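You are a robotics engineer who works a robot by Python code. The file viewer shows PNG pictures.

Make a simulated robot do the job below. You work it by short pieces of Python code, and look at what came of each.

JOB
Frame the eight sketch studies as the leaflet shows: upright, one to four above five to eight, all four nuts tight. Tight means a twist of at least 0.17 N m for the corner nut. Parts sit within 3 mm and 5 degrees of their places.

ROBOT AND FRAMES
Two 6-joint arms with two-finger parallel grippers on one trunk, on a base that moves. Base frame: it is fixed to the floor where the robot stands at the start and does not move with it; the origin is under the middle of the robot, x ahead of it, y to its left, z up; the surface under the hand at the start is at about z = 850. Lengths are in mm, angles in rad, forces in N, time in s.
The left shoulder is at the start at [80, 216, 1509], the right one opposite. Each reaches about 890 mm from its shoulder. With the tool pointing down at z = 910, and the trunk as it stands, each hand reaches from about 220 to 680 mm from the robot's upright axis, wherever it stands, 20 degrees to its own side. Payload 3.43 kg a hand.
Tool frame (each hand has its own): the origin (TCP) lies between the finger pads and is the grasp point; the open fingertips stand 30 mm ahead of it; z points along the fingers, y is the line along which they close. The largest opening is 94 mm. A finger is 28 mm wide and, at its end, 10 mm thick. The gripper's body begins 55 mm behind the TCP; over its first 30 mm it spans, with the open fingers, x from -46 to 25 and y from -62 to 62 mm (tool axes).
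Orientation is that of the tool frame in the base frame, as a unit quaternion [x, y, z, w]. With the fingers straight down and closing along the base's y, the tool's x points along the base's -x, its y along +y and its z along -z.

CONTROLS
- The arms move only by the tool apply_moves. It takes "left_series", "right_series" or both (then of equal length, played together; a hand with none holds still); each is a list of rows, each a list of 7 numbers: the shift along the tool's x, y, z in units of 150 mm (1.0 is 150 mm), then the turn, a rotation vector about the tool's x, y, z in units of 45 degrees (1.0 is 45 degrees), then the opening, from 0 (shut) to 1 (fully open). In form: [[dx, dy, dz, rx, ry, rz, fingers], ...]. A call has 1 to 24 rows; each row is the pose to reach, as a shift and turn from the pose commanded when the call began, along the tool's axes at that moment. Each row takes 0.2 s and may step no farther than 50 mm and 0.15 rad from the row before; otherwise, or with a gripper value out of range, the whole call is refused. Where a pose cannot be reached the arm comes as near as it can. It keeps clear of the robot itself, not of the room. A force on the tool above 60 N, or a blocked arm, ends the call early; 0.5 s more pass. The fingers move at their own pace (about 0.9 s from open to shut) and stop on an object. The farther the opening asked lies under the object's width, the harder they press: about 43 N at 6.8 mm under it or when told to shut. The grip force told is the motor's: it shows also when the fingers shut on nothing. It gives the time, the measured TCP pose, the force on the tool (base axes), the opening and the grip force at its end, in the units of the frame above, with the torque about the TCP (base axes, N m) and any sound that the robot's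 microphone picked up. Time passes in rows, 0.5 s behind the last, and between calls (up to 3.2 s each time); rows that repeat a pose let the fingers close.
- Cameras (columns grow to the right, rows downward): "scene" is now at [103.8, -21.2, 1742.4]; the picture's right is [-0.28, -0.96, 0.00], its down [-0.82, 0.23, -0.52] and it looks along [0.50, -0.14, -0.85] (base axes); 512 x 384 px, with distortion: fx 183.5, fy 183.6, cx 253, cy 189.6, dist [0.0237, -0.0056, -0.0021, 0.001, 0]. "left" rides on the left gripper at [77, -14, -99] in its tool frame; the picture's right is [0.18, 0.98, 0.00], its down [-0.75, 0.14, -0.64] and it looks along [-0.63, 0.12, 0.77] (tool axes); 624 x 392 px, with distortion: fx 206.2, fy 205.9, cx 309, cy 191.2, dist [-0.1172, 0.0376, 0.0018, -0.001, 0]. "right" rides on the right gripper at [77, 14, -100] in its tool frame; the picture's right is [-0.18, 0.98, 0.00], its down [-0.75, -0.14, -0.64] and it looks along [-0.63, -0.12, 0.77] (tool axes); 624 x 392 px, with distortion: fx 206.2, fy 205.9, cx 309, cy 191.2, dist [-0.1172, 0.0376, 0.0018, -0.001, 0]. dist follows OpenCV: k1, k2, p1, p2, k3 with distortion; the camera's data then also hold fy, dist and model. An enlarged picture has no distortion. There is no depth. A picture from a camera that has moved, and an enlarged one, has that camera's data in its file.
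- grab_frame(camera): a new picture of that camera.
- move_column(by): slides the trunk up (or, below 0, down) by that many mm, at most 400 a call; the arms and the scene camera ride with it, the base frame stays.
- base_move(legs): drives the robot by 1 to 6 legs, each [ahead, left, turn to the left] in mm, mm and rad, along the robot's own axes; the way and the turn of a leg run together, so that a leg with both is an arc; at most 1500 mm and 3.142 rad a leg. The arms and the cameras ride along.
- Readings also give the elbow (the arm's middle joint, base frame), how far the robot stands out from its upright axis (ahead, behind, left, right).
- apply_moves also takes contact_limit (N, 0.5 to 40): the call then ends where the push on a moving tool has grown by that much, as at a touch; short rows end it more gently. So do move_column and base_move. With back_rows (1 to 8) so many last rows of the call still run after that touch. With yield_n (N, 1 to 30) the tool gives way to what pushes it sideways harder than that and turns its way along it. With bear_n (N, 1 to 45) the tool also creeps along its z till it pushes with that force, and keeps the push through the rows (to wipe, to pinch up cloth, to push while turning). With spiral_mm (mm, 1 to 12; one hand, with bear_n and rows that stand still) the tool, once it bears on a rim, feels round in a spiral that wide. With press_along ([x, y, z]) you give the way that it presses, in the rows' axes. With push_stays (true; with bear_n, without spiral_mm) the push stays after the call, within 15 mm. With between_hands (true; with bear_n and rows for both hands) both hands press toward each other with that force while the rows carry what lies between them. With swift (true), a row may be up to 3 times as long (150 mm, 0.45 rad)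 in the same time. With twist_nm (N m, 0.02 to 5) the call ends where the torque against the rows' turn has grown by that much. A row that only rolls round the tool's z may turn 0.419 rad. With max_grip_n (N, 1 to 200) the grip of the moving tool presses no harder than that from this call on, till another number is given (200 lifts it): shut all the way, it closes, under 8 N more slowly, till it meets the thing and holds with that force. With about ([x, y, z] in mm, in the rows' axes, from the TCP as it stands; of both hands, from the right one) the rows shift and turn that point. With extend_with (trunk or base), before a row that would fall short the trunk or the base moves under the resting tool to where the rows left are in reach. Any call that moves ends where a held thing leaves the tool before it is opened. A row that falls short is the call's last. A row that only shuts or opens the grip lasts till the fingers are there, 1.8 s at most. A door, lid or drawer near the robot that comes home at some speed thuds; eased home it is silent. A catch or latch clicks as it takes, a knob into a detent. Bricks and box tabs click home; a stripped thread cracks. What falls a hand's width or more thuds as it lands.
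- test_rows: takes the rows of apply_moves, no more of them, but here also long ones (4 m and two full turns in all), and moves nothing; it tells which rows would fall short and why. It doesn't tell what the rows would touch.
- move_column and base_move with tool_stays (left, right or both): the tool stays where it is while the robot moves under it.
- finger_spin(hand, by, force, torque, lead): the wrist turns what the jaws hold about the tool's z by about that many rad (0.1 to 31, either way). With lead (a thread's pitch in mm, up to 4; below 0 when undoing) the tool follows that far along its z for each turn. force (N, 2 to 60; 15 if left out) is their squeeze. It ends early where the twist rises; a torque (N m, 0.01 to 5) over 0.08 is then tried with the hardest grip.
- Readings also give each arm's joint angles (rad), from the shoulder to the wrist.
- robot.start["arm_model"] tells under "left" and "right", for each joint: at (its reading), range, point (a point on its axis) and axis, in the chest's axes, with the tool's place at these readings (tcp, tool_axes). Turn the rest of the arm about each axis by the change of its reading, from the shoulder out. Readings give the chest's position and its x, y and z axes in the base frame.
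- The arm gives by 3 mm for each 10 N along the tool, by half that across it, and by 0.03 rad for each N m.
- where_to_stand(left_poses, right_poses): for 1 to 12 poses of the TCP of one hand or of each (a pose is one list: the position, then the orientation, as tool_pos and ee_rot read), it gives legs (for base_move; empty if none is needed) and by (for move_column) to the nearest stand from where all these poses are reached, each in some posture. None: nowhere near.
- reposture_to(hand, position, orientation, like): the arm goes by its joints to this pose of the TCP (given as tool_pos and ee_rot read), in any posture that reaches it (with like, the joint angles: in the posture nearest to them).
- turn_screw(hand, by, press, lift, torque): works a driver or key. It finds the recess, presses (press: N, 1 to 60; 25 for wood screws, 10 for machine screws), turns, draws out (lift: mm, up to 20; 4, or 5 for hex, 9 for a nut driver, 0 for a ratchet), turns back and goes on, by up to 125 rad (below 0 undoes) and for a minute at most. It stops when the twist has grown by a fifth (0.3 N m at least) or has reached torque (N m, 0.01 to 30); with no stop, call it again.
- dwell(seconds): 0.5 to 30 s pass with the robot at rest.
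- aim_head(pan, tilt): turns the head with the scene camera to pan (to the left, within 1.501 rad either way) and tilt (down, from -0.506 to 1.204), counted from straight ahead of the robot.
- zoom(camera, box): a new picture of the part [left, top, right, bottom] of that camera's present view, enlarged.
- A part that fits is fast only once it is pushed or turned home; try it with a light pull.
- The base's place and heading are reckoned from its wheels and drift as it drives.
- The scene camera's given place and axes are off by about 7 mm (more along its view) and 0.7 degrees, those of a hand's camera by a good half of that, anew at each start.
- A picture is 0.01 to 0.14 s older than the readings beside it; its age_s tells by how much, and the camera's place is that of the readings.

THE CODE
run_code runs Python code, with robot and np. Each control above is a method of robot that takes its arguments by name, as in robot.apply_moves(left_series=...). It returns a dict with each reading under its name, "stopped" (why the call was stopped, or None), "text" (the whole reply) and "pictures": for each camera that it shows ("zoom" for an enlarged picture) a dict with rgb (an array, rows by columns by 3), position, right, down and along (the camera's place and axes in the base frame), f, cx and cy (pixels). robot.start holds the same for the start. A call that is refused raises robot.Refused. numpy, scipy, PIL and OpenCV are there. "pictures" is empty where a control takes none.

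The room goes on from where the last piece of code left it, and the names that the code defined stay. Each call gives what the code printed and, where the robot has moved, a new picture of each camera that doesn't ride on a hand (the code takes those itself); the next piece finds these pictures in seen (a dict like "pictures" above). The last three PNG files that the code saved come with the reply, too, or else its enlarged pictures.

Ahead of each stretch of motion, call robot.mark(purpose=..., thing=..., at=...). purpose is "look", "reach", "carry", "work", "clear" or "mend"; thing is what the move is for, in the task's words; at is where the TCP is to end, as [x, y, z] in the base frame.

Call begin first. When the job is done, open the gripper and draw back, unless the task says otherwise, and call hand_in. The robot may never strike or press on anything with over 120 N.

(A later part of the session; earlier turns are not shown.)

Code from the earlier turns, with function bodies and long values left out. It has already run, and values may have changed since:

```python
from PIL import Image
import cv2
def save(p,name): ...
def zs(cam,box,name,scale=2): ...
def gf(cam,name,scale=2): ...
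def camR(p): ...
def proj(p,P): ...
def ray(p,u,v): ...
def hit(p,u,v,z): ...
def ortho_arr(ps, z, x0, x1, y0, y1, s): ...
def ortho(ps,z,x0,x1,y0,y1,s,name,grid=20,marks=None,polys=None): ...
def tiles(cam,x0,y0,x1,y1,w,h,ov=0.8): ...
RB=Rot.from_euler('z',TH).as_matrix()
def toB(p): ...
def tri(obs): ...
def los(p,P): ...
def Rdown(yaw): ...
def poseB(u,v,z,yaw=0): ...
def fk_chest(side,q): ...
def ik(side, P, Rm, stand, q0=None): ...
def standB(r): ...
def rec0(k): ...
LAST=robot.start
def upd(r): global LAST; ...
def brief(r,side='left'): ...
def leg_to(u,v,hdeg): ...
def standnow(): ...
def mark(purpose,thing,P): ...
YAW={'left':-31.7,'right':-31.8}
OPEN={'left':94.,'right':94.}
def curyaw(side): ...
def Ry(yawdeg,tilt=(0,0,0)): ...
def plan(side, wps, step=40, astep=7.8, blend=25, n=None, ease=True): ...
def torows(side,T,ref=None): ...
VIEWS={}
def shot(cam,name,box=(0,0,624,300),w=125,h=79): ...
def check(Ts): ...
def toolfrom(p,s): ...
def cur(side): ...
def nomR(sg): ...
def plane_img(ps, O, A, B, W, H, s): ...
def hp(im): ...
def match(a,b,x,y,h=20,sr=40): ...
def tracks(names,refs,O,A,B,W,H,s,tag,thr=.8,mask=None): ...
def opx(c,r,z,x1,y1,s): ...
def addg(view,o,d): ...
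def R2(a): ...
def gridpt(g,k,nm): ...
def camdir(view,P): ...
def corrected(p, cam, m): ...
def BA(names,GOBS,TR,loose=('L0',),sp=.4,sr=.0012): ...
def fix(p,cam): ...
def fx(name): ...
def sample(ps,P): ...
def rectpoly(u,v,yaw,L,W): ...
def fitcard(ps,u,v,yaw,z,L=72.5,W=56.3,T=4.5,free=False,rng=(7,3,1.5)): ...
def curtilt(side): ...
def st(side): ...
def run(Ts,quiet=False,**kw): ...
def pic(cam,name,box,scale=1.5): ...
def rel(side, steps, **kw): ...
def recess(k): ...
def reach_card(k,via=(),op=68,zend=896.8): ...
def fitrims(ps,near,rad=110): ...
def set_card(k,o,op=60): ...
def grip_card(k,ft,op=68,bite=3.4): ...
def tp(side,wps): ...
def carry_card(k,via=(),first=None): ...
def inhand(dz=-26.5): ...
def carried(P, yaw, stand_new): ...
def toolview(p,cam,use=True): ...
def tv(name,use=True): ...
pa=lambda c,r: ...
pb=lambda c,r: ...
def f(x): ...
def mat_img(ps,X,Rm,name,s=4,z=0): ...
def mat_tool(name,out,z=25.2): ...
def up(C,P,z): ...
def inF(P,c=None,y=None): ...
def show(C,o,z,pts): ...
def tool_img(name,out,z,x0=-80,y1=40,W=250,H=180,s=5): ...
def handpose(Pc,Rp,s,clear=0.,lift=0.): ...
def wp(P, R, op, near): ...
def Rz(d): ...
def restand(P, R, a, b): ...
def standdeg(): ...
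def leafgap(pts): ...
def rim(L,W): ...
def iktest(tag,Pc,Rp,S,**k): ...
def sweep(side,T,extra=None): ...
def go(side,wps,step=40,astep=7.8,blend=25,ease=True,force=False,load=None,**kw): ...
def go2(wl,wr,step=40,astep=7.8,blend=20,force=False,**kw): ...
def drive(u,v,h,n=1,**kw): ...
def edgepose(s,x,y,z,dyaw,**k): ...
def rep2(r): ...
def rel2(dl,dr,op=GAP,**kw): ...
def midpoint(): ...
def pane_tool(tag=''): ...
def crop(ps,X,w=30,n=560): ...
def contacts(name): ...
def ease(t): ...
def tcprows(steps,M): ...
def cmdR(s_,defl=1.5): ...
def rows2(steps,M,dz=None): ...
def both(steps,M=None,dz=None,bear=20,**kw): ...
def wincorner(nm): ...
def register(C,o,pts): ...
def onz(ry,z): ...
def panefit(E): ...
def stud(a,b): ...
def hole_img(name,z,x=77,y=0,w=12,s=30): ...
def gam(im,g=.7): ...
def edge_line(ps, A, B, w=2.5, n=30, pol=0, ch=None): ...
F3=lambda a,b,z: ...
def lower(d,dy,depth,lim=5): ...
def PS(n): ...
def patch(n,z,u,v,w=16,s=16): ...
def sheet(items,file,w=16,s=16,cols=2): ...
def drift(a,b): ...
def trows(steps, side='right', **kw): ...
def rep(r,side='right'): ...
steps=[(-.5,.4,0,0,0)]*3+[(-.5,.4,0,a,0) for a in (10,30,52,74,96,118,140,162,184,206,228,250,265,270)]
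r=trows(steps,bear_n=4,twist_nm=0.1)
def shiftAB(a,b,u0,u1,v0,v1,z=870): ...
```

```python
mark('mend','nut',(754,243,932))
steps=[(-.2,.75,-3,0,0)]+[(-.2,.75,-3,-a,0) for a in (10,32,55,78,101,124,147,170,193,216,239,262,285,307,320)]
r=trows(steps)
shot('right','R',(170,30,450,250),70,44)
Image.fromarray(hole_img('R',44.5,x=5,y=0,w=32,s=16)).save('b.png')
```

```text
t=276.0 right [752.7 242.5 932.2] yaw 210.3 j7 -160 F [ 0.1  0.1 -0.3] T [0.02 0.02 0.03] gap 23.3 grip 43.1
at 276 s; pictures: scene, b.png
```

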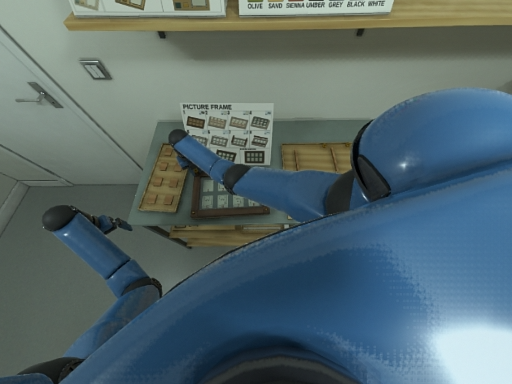

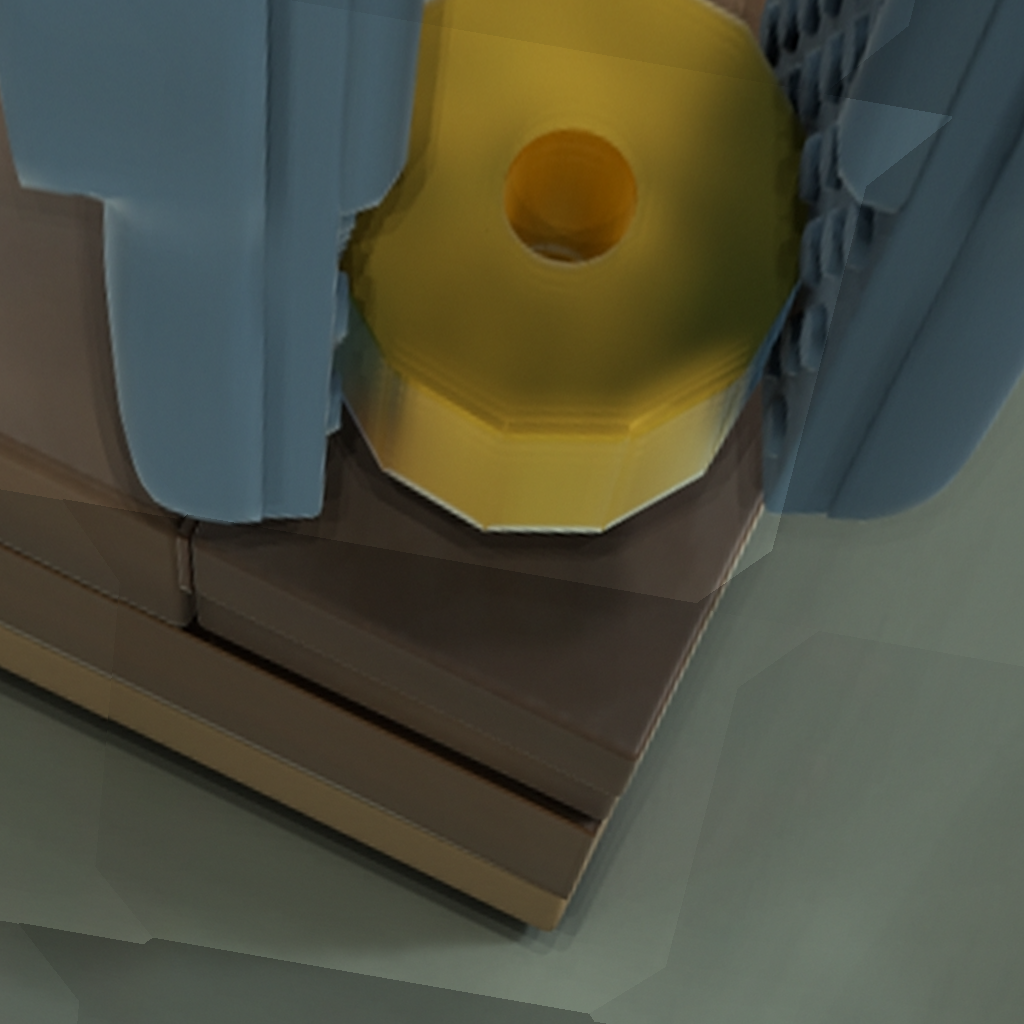

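```python
mark('work','nut',(753,243,928))
ab=[1.35,-0.3,32.]
try:
    steps=[(-.2,0,1,0,0)]*4+[(-.2,0,1,a,0) for a in np.linspace(0,160,9)[1:]]
    r=trows(steps,bear_n=5,twist_nm=0.1,about=ab)
except robot.Refused as e:
    print('refused',e)
    steps=[(-.2,0,1,0,0)]*4+[(-.2,0,1,a,0) for a in np.linspace(0,160,20)[1:]]
    r=trows(steps,bear_n=5,twist_nm=0.1,about=ab)
shot('right','R',(170,30,450,250),70,44)
Image.fromarray(hole_img('R',41.5,x=5,y=0,w=32,s=16)).save('b.png'); print(r['right_joint angles'])
```

```text
t=279.0 right [756.3 246.3 923.5] yaw 49.6 j7 0 F [1.  0.1 5.5] T [-0.06 -0.14  0.04] gap 23.3 grip 43.1 
[-0.307, 0.78, 0.0, 0.689, -0.002, -1.463, 0.002]
at 279 s; pictures: scene, b.png
```

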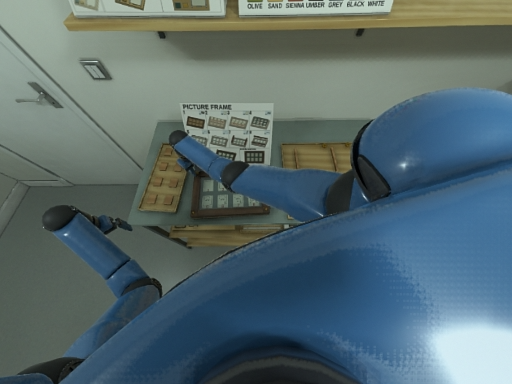

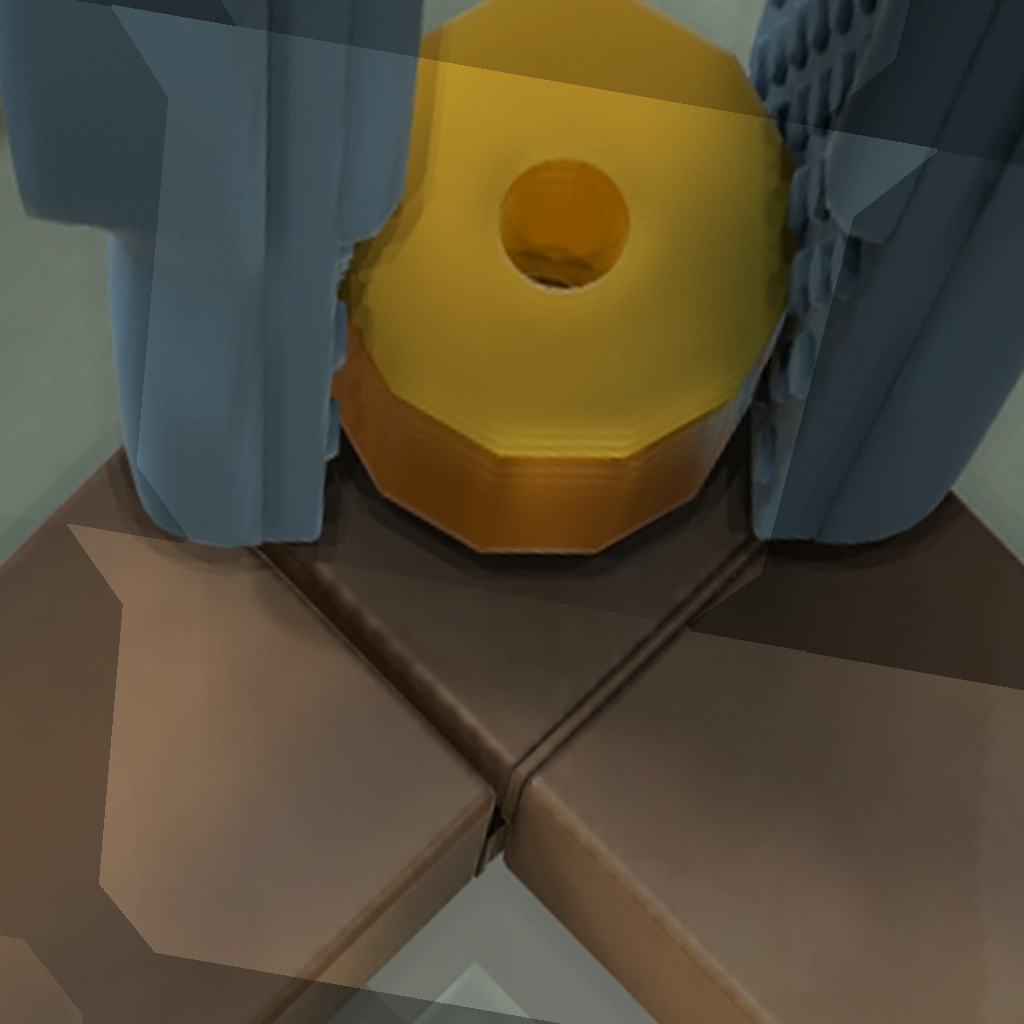

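```python
def barz(name):
    pass
VIEWS['N1']=VIEWS['R']
steps=[(0,0,0,a,0) for a in (8,28,49,70,91,112,133,150,158)]
r=trows(steps,bear_n=5,twist_nm=0.1,about=ab)
shot('right','R',(170,30,450,250),70,44)
Image.fromarray(hole_img('R',35.5,x=5,y=0,w=32,s=16)).save('b.png'); print(r['right_joint angles'])
```

```text
t=281.6 right [754.6 240.2 923. ] yaw -108.3 j7 158 F [-0.9 -5.3  3.1] T [0.   0.   0.03] gap 23.3 grip 42.8 
[-0.305, 0.761, 0.0, 0.724, -0.003, -1.485, 2.758]
at 282 s; pictures: scene, b.png
```

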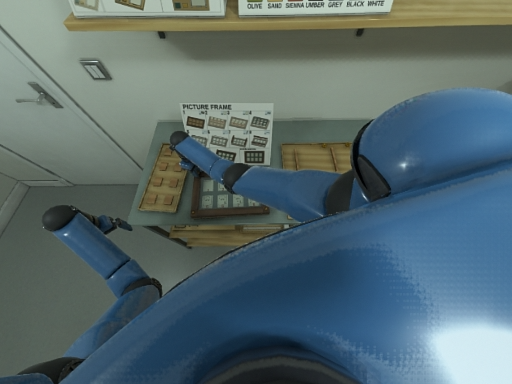

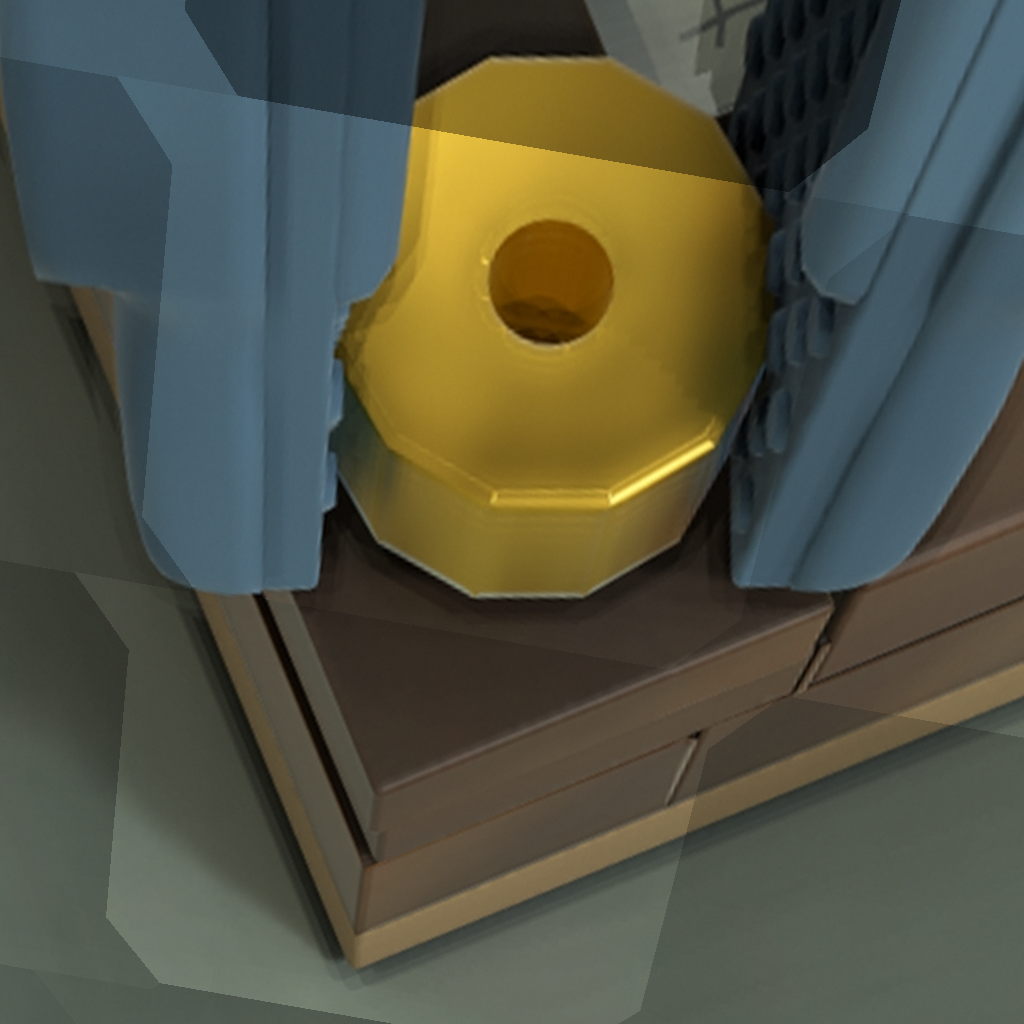

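```python
sh=(2.6,0.3,-2.5)
steps=[(.8,0,-.5,0,33),(*sh,0,33),(*sh,0,33)]+[(*sh,-a,33) for a in (10,32,55,78,101,124,147,168,180)]
r=trows(steps)
shot('right','R',(170,30,450,250),70,44)
Image.fromarray(hole_img('R',21,x=5,y=0,w=28,s=18)).save('b.png'); print(r['right_joint angles'])
shot('scene','S1',(180,135,345,230),60,45)
print('frame near-left',shiftAB('S0','S1',530,640,130,240),'frame mid',shiftAB('S0','S1',560,640,20,130),'parts tray',shiftAB('S0','S1',860,960,-300,-180))
zs('scene',(178,152,218,182),'a.png')
```

```text
t=285.7 right [754.8 244.5 923.5] yaw 72.0 j7 -22 F [-1.   0.6  0.4] T [ 0.05 -0.01  0.03] gap 33.3 grip 0.1 
[-0.307, 0.768, 0.0, 0.716, 0.003, -1.478, -0.391]
frame near-left (0.59, -0.19, 0.74) frame mid (0.53, -0.17, 0.77) parts tray (-0.05, 0.19, 0.19)
at 286 s; pictures: scene, b.png, a.png
```

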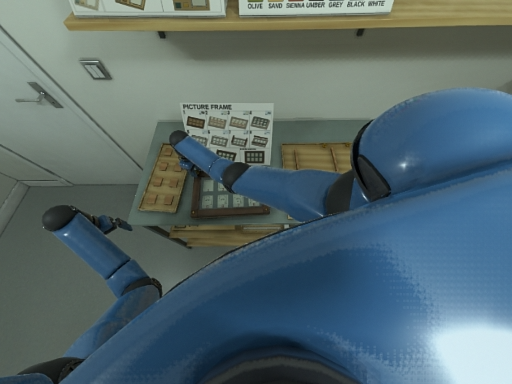

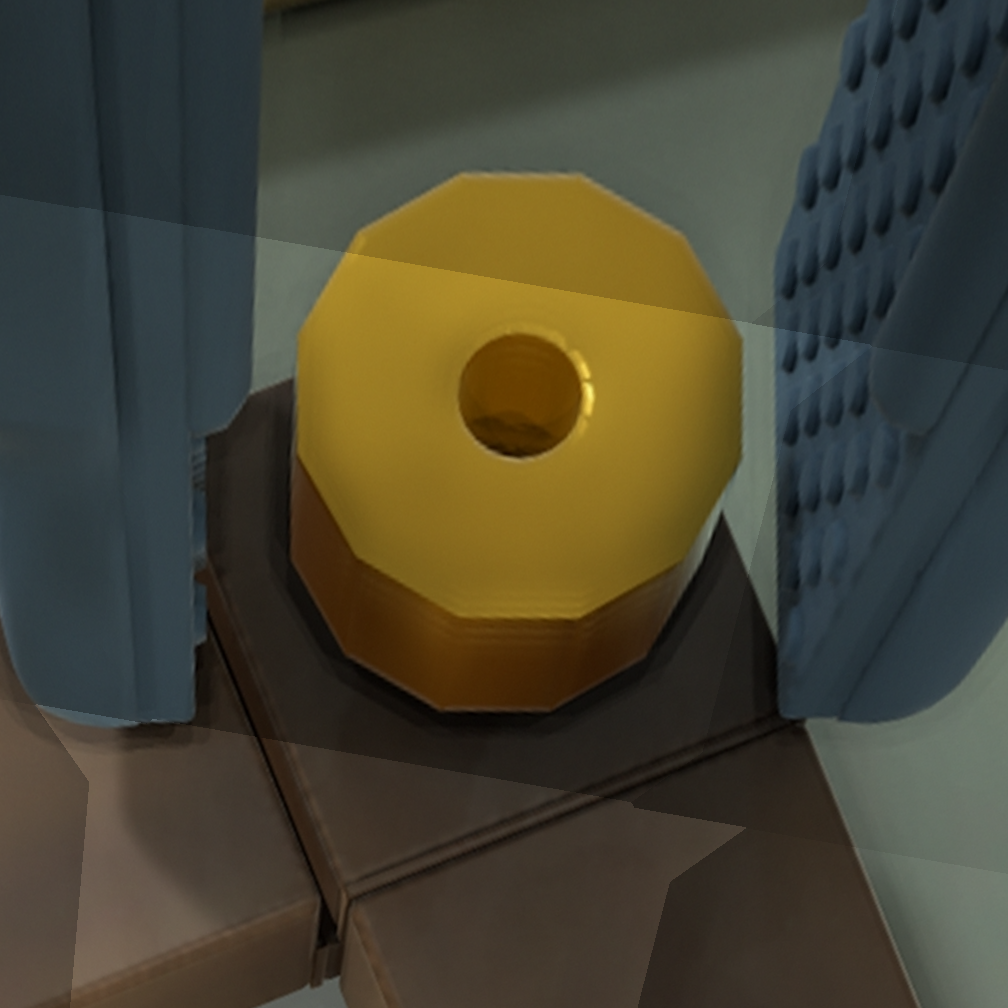

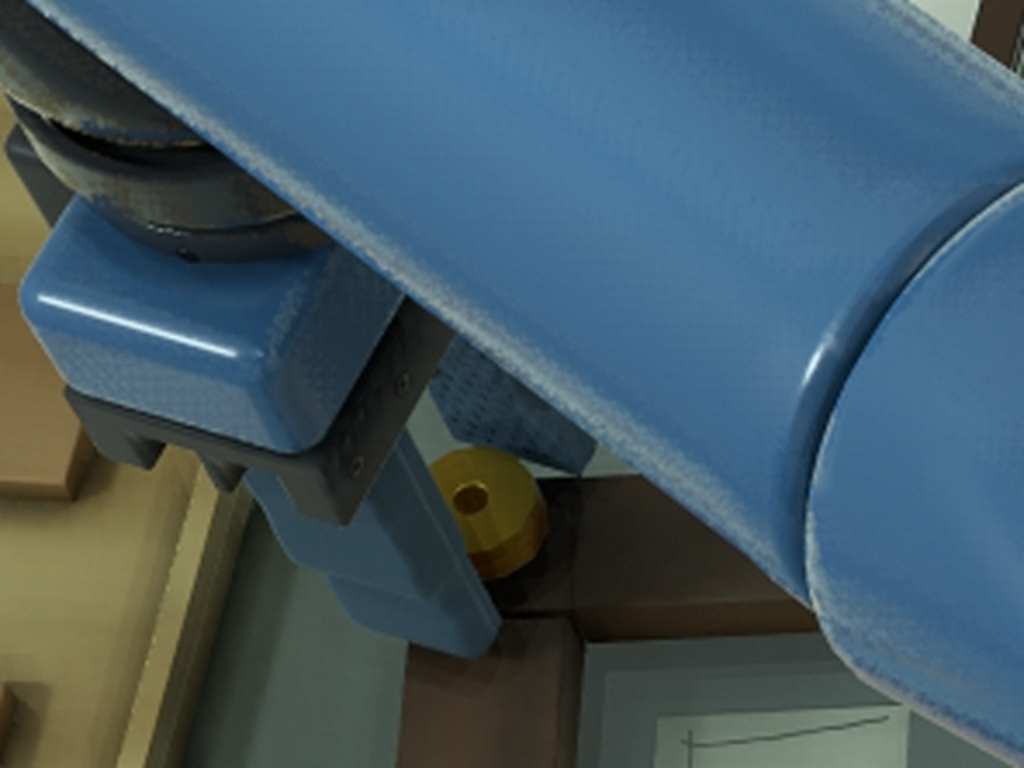

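```python
r=trows([(1.0,-.3,-.8,0,33)])
def nutfit(name,z0=20.5,F=24.35,show=None):
    # fit the 12-sided top of the nut in a tool-frame view; returns x,y,z of its top and the angle of its flats
    ps=tv(name); s=16; w=24
    im=plane_img(ps,np.array([-w+0.,w,z0]),np.array([0,-1.,0]),np.array([1.,0,0]),2*w*s,2*w*s,s)
    if show: Image.fromarray(im).save(show)
    return im
t0=LAST['time']
r=upd(robot.finger_spin(hand='right',by=6.28,force=15,torque=0.25,lead=1.0)); rep(r); print(r['text'])
shot('right','R',(170,30,450,250),70,44)
Image.fromarray(hole_img('R',21,x=5,y=0,w=28,s=18)).save('b.png')
```

```text
t=286.2 right [755.  243.5 925.1] yaw 72.0 j7 -22 F [-0.1  0.4  0.2] T [-0.04 -0.01  0.  ] gap 33.3 grip 0.0 
t=313.6 right [754.1 242.9 926.2] yaw 72.1 j7 -23 F [-0.5  0.4  0.2] T [-0.01  0.01 -0.02] gap 37.6 grip 0.1 ['fingers rolled: 6.283', 'strokes: 4']
time: 313.6
left_tool_pos: [549.5, 364.7, 968.7]
left_ee_rot: [-0.195, 0.981, 0.001, 0.0]
left_wrist_force: [0.1, -0.3, 1.2]
left_mean force: [-0.03, -0.12, -0.03]
left_ft_torque: [-0.01, 0.0, -0.03]
left_finger_gap: 93.9
left_grip_force: 0.1
left_joint angles: [0.311, 0.288, 0.0, 1.656, -0.002, -1.941, -0.206]
left_elbow: [292.9, 189.5, 1091.5]
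right_tool_pos: [793.1, 30.0, 925.6]
right_ee_rot: [-0.472, 0.881, 0.002, 0.001]
right_wrist_force: [-0.4, 0.5, 0.2]
right_mean force: [-0.39, -0.13, -0.5]
right_ft_torque: [-0.01, 0.01, -0.02]
right_finger_gap: 37.6
right_grip_force: 0.1
right_joint angles: [-0.305, 0.766, 0.0, 0.719, 0.003, -1.484, -0.393]
right_elbow: [533.1, -144.4, 1196.6]
trunk travel left (down, up): [-761.0, 79.0]
robot x, y, heading: [165.3, -116.7, 0.287]
stands out: [695.0, 411.0, 416.0, 355.0]
chest position: [163.8, -116.7, 1429.2]
chest axes: [[0.9588, 0.2842, -0.0003], [-0.2842, 0.9588, -0.0001], [0.0002, 0.0002, 1.0]]
head pan, tilt: [-0.55, 1.1]
fingers rolled: 6.283
strokes: 4
at 314 s; pictures: scene, b.png
```

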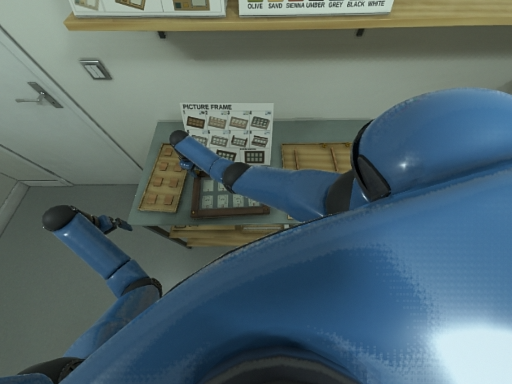

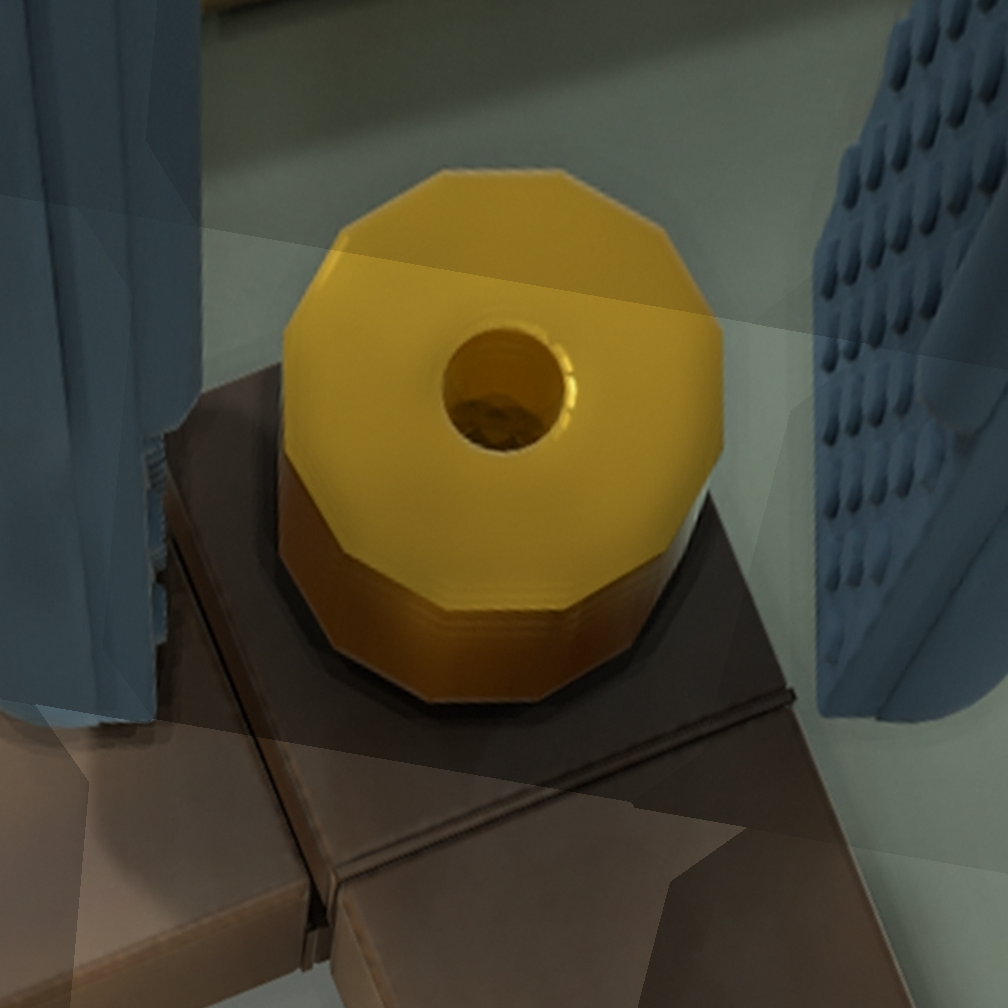

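```python
r=upd(robot.finger_spin(hand='right',by=22,force=15,torque=0.25,lead=1.0)); rep(r)
shot('right','R',(170,30,450,250),70,44)
Image.fromarray(hole_img('R',21,x=5,y=0,w=28,s=18)).save('b.png')
shot('scene','S1',(180,135,345,230),60,45)
print('frame near-left',shiftAB('S0','S1',530,640,130,240),'frame mid',shiftAB('S0','S1',560,640,20,130))
```

```text
t=372.9 right [754.7 242.5 922. ] yaw -76.1 j7 126 F [0.3 0.1 0.1] T [0.01 0.03 0.  ] gap 37.2 grip 0.1 ['fingers rolled: 15.132', 'strokes: 7', 'stopped: the twist at the wrist rose to the torque asked for']
frame near-left (0.61, 0.09, 0.59) frame mid (0.56, 0.06, 0.45)
at 373 s; pictures: scene, b.png
```

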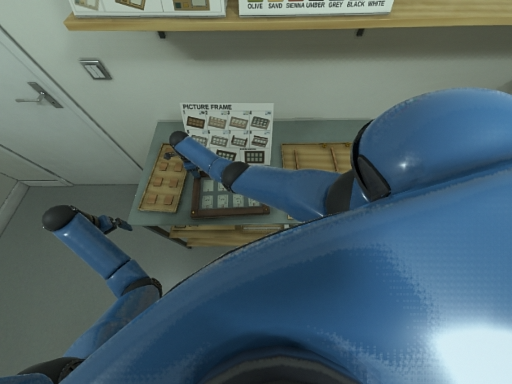

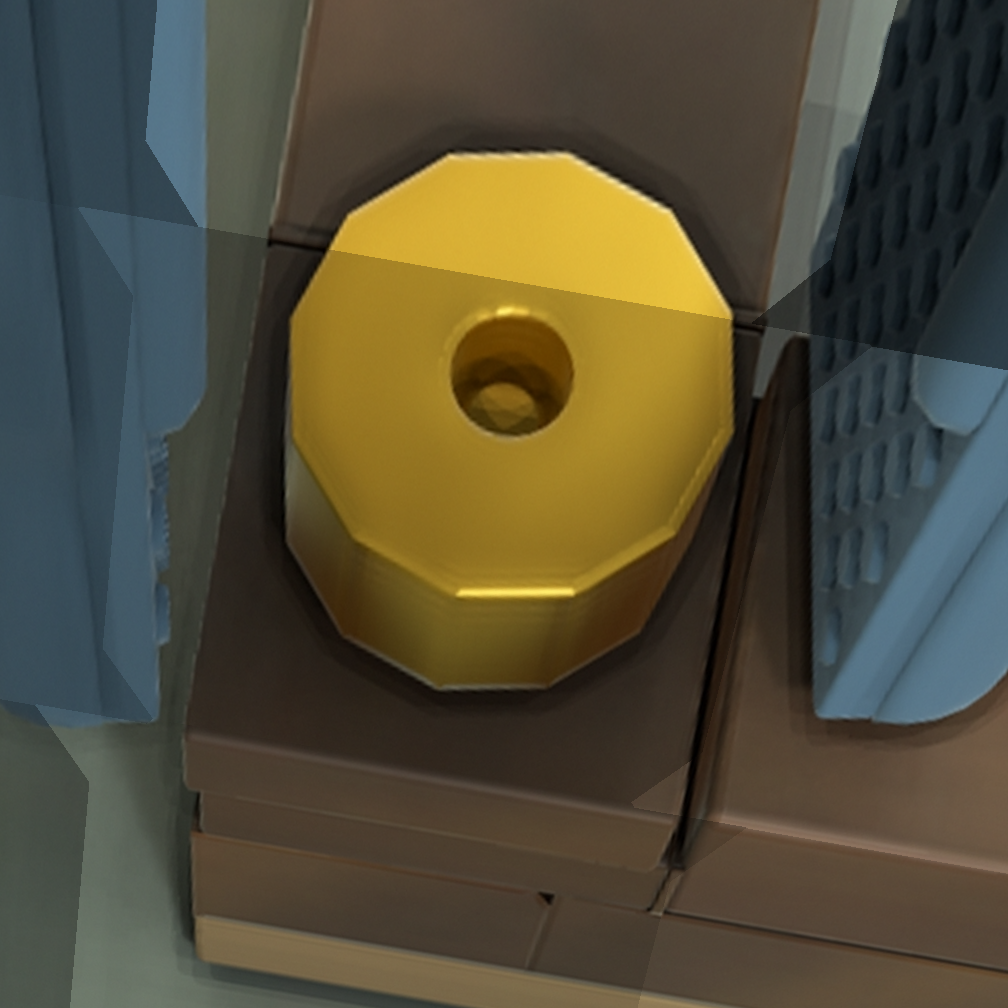

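```python
shot('scene','S',(270,130,400,230),60,45)
ortho(PS('S'),870.8,820,1020,-720,-380,3,'a.png')
ortho(PS('Rf'),870.8,700,1100,-720,-200,2,'b.png')
for n in VIEWS:
    V=VIEWS[n]
    if n[0] in 'SR': print(n,V['cam'],np.round(V['ps'][0]['position']),np.round([V['stand'][0],V['stand'][1],np.degrees(V['stand'][2])]))
```

```text
S2 scene [ 284.   91. 1658.] [187. 109. -32.]
Traceback (most recent call last):
  File "code136", line 6, in <module>
    if n[0] in 'SR': print(n,V['cam'],np.round(V['ps'][0]['position']),np.round([V['stand'][0],V['stand'][1],np.degrees(V['stand'][2])]))
                                                                                 ~^^^^^^^^^
KeyError: 'stand'
at 373 s; pictures: a.png, b.png
```

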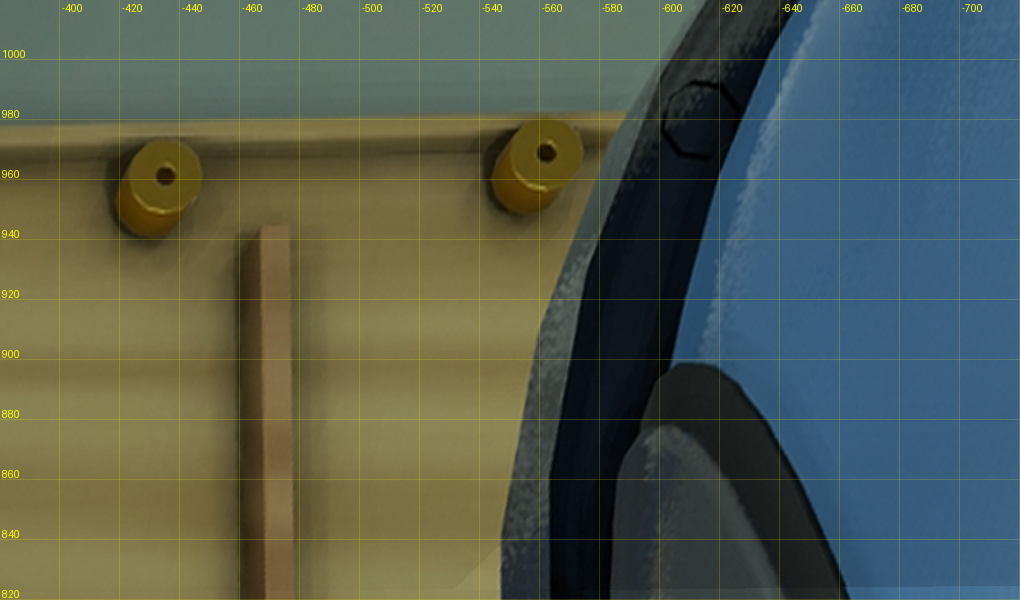

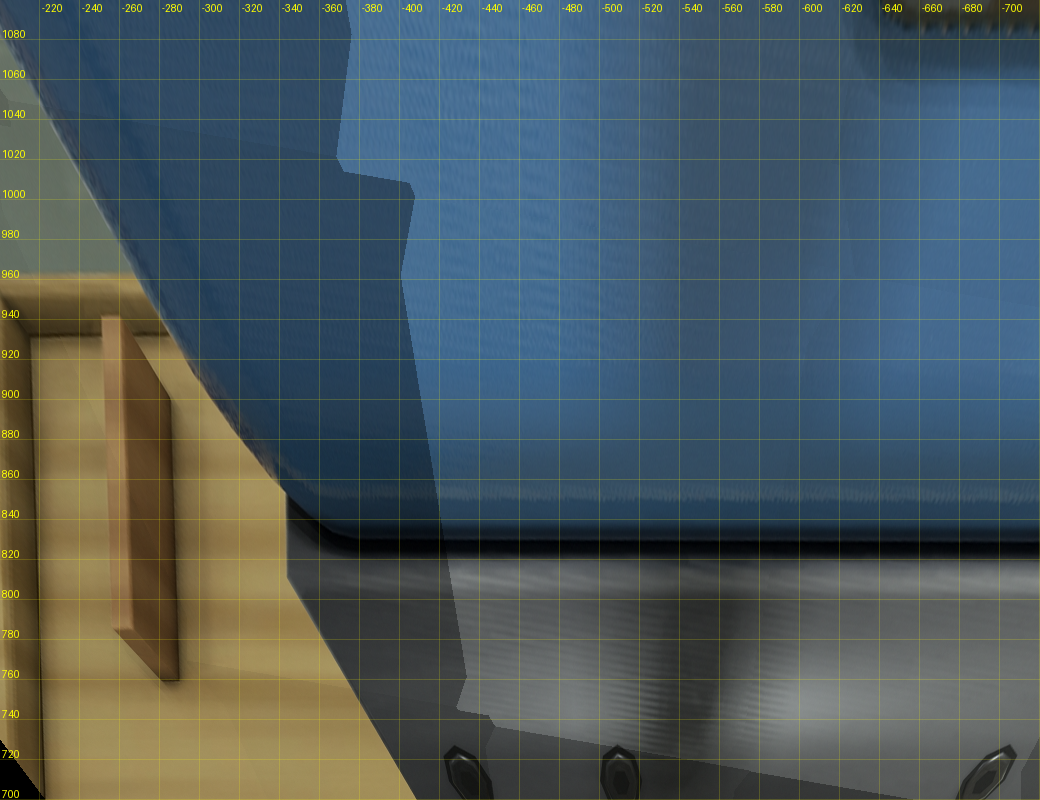

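```python
for n in VIEWS:
    V=VIEWS[n]
    if V['cam']=='scene': print(n,np.round(V['ps'][0]['position']),len(V['ps']))
ims=[]
for n in ('S2','S3','S4','S5','S6','S7'):
    ims.append(ortho_arr(VIEWS[n]['ps'],870.8,800,1020,-720,-380,1.5))
Image.fromarray(np.vstack([np.hstack(ims[:2]),np.hstack(ims[2:4]),np.hstack(ims[4:])])).save('a.png')
p0=toB(robot.start['pictures']['scene'])
try:
    ortho([p0],870.8,500,1020,-800,-200,1.8,'b.png')
except Exception as e: print(e)
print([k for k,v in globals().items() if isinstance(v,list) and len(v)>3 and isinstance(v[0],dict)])
```

```text
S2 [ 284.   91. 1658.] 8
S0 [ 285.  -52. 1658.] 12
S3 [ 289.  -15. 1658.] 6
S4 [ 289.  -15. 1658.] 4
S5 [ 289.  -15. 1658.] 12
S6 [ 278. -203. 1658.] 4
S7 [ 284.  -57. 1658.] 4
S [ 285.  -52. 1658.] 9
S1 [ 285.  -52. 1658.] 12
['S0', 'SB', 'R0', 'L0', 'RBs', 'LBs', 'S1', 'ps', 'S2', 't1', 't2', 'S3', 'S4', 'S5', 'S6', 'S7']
at 373 s; pictures: a.png, b.png
```

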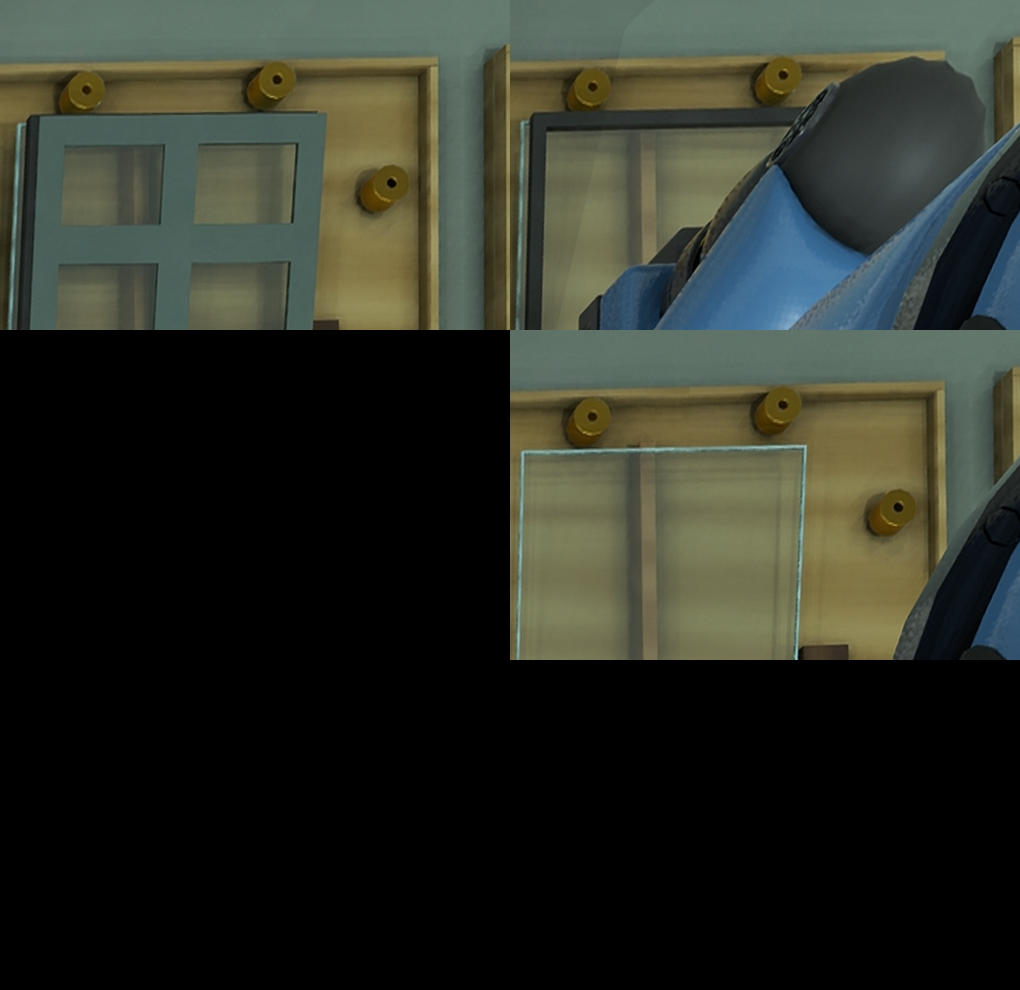

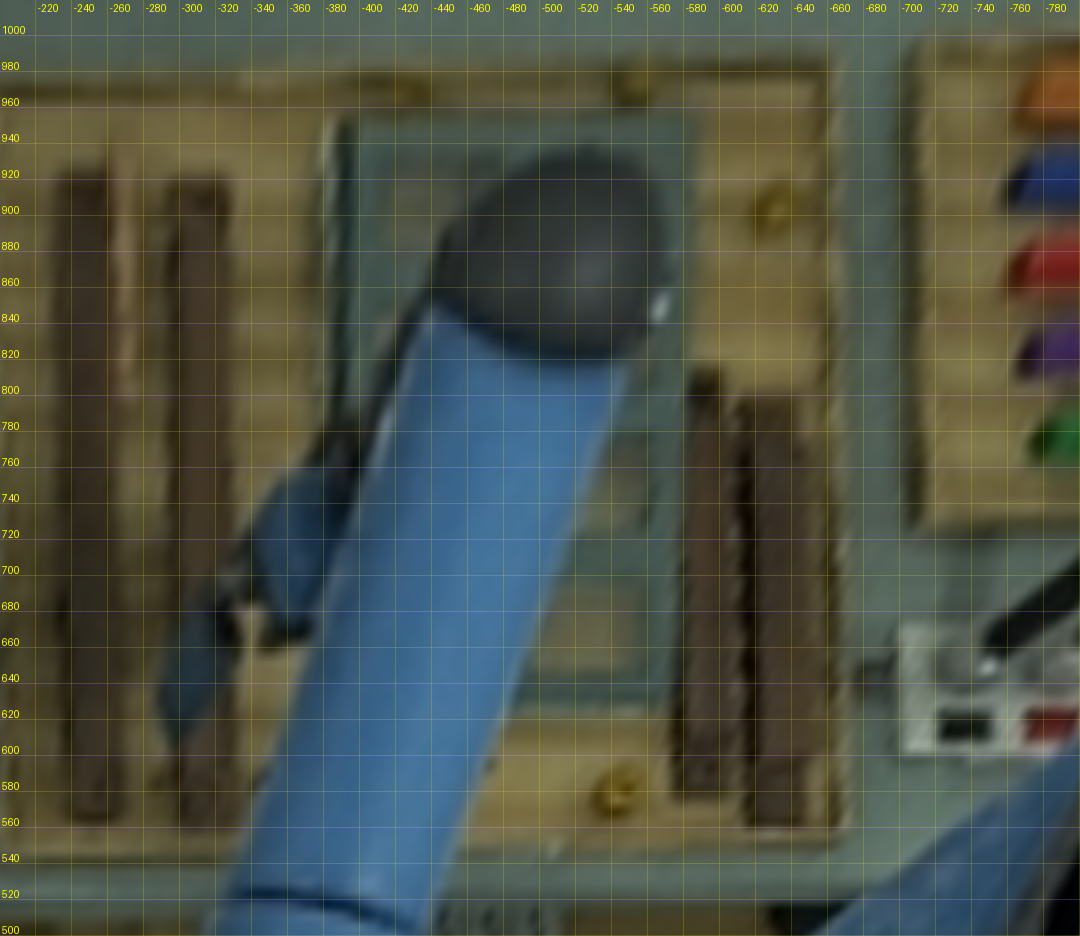

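```python
tg={'n2':(953,-429,889),'n3':(961,-556,889),'n4':(891,-632,889),'FR':(775,-84,955),'NR':(566,-99,950),'NRlo':(566,-99,920),'NL':(545,231,920),'NLhi':(545,231,955)}
for stand in [(190,-240,42,1429),(190,-240,42,1400),(190,-240,42,1385),(190,-250,46,1400)]:
    s_=(stand[0],stand[1],np.radians(stand[2]),stand[3]); out=[]
    for k,P in tg.items():
        q,e,el=ik('right',P,Ry(0 if k[0]=='n' else 60),s_); out.append('%s e%.1f j4 %.2f j6 %.2f j2 %.2f elz %.0f'%(k,e,q[3],q[5],q[1],el[2]))
    print(stand); print('\n'.join('   '+o for o in out))
gf('left','l.png')
```

```text
(190, -240, 42, 1429)
   n2 e0.0 j4 0.78 j6 -1.45 j2 0.67 elz 1169
   n3 e5.7 j4 0.22 j6 -1.16 j2 0.96 elz 1252
   n4 e0.0 j4 0.70 j6 -1.42 j2 0.71 elz 1180
   FR e0.0 j4 1.56 j6 -1.88 j2 0.32 elz 1097
   NR e0.0 j4 2.09 j6 -1.97 j2 -0.11 elz 1065
   NRlo e0.0 j4 2.01 j6 -1.88 j2 -0.13 elz 1065
   NL e0.0 j4 0.62 j6 -1.43 j2 0.81 elz 1206
   NLhi e0.0 j4 0.80 j6 -1.57 j2 0.77 elz 1196
(190, -240, 42, 1400)
   n2 e0.0 j4 0.91 j6 -1.56 j2 0.65 elz 1134
   n3 e0.0 j4 0.48 j6 -1.36 j2 0.88 elz 1197
   n4 e0.0 j4 0.85 j6 -1.53 j2 0.68 elz 1143
   FR e0.0 j4 1.63 j6 -1.97 j2 0.34 elz 1071
   NR e10.1 j4 2.17 j6 -2.01 j2 -0.12 elz 1036
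   NRlo e0.0 j4 2.08 j6 -1.97 j2 -0.12 elz 1036
   NL e0.0 j4 0.77 j6 -1.55 j2 0.78 elz 1168
   NLhi e0.0 j4 0.91 j6 -1.67 j2 0.77 elz 1164
(190, -240, 42, 1385)
   n2 e0.0 j4 0.97 j6 -1.61 j2 0.64 elz 1117
   n3 e0.0 j4 0.60 j6 -1.44 j2 0.84 elz 1171
   n4 e0.0 j4 0.91 j6 -1.59 j2 0.67 elz 1125
   FR e0.9 j4 1.66 j6 -2.01 j2 0.35 elz 1058
   NR e18.2 j4 2.21 j6 -2.01 j2 -0.13 elz 1021
   NRlo e1.9 j4 2.12 j6 -2.01 j2 -0.11 elz 1021
   NL e0.0 j4 0.84 j6 -1.61 j2 0.77 elz 1151
   NLhi e0.0 j4 0.95 j6 -1.72 j2 0.77 elz 1150
(190, -250, 46, 1400)
   n2 e0.0 j4 0.96 j6 -1.58 j2 0.62 elz 1127
   n3 e0.0 j4 0.57 j6 -1.40 j2 0.83 elz 1184
   n4 e0.0 j4 0.88 j6 -1.55 j2 0.67 elz 1138
   FR e0.0 j4 1.66 j6 -1.98 j2 0.32 elz 1068
   NR e10.0 j4 2.19 j6 -2.01 j2 -0.14 elz 1036
   NRlo e0.0 j4 2.11 j6 -1.97 j2 -0.14 elz 1036
   NL e0.0 j4 0.83 j6 -1.58 j2 0.75 elz 1160
   NLhi e0.0 j4 0.95 j6 -1.69 j2 0.74 elz 1158
at 373 s; pictures: l.png
```

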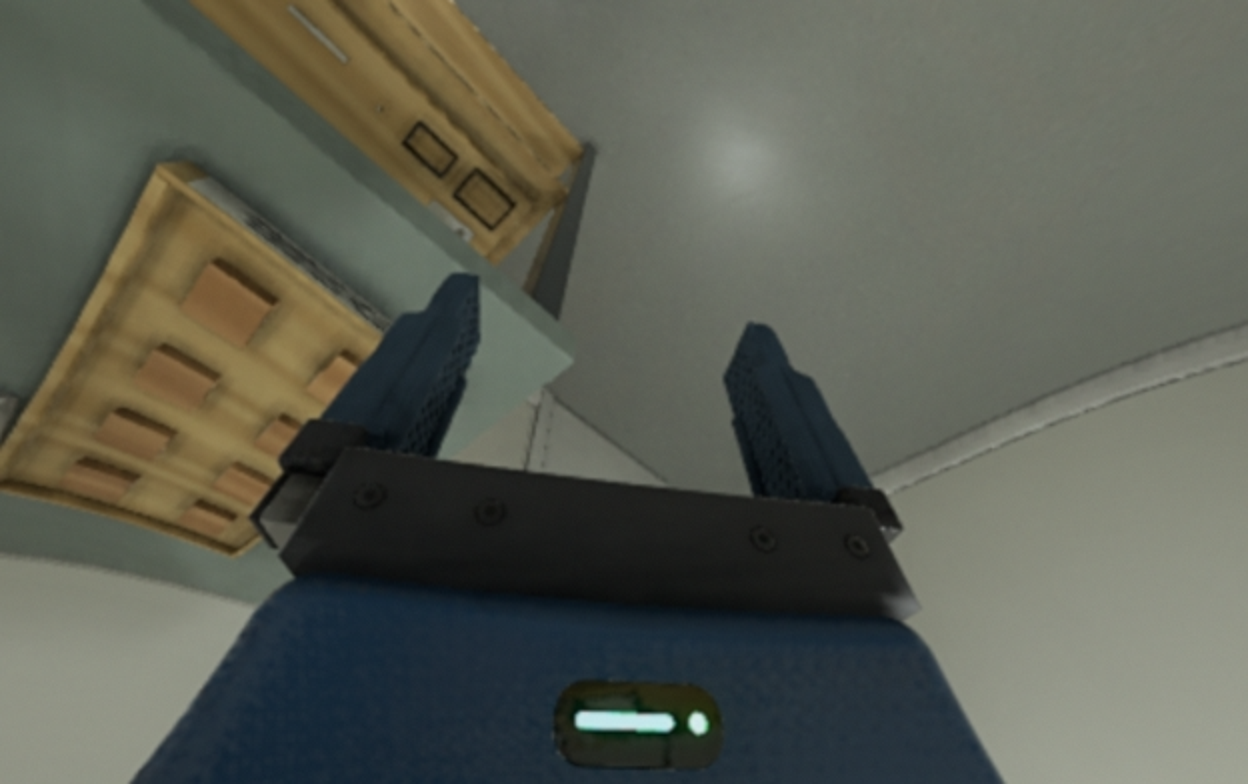

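```python
D=(189.,-241.,42.); E_=standdeg()
Pn,Rn=restand(np.array([952.,-429,922]),Ry(0),D,E_); yw=E_[2]-D[2]; print(Pn,yw)
P,_=cur('right')
W=[(P[0]-2,P[1]-3,952,-76,37),(745,-170,952,-35,37),(Pn[0],Pn[1],924,yw,37)]
mark('reach','nut',(952,-429,924))
r=go('right',W,step=44,blend=40)
r=drive(*D)
shot('right','R',(170,30,450,250),70,44)
zt=cur('right')[0][2]
Image.fromarray(hole_img('R',zt-870.8,x=0,y=0,w=40,s=12)).save('b.png')
shot('scene','S0',(150,130,400,230),60,45)
ortho(PS('S0'),880,500,1020,-720,320,1.2,'a.png',grid=40)
```

```text
[ 909.63 -385.13  922.  ] -9.956111279745372
t=377.3 right [ 907.7 -385.6  924.4] yaw -10.3 tilt [ 0.3 -0.2] F [ 0.1  0.4 -0.8] gap 37.2 grip 0.0 
t=379.7 stand 186.7 -238.6 41.9 None []
left at [326.06 363.23 967.38] yaw 48.11 tilt [ 0.25  0.02 -0.  ]
right at [ 951.88 -425.45  922.99] yaw -0.20 tilt [ 0.25 -0.11 -0.  ]
at 380 s; pictures: scene, b.png, a.png
```

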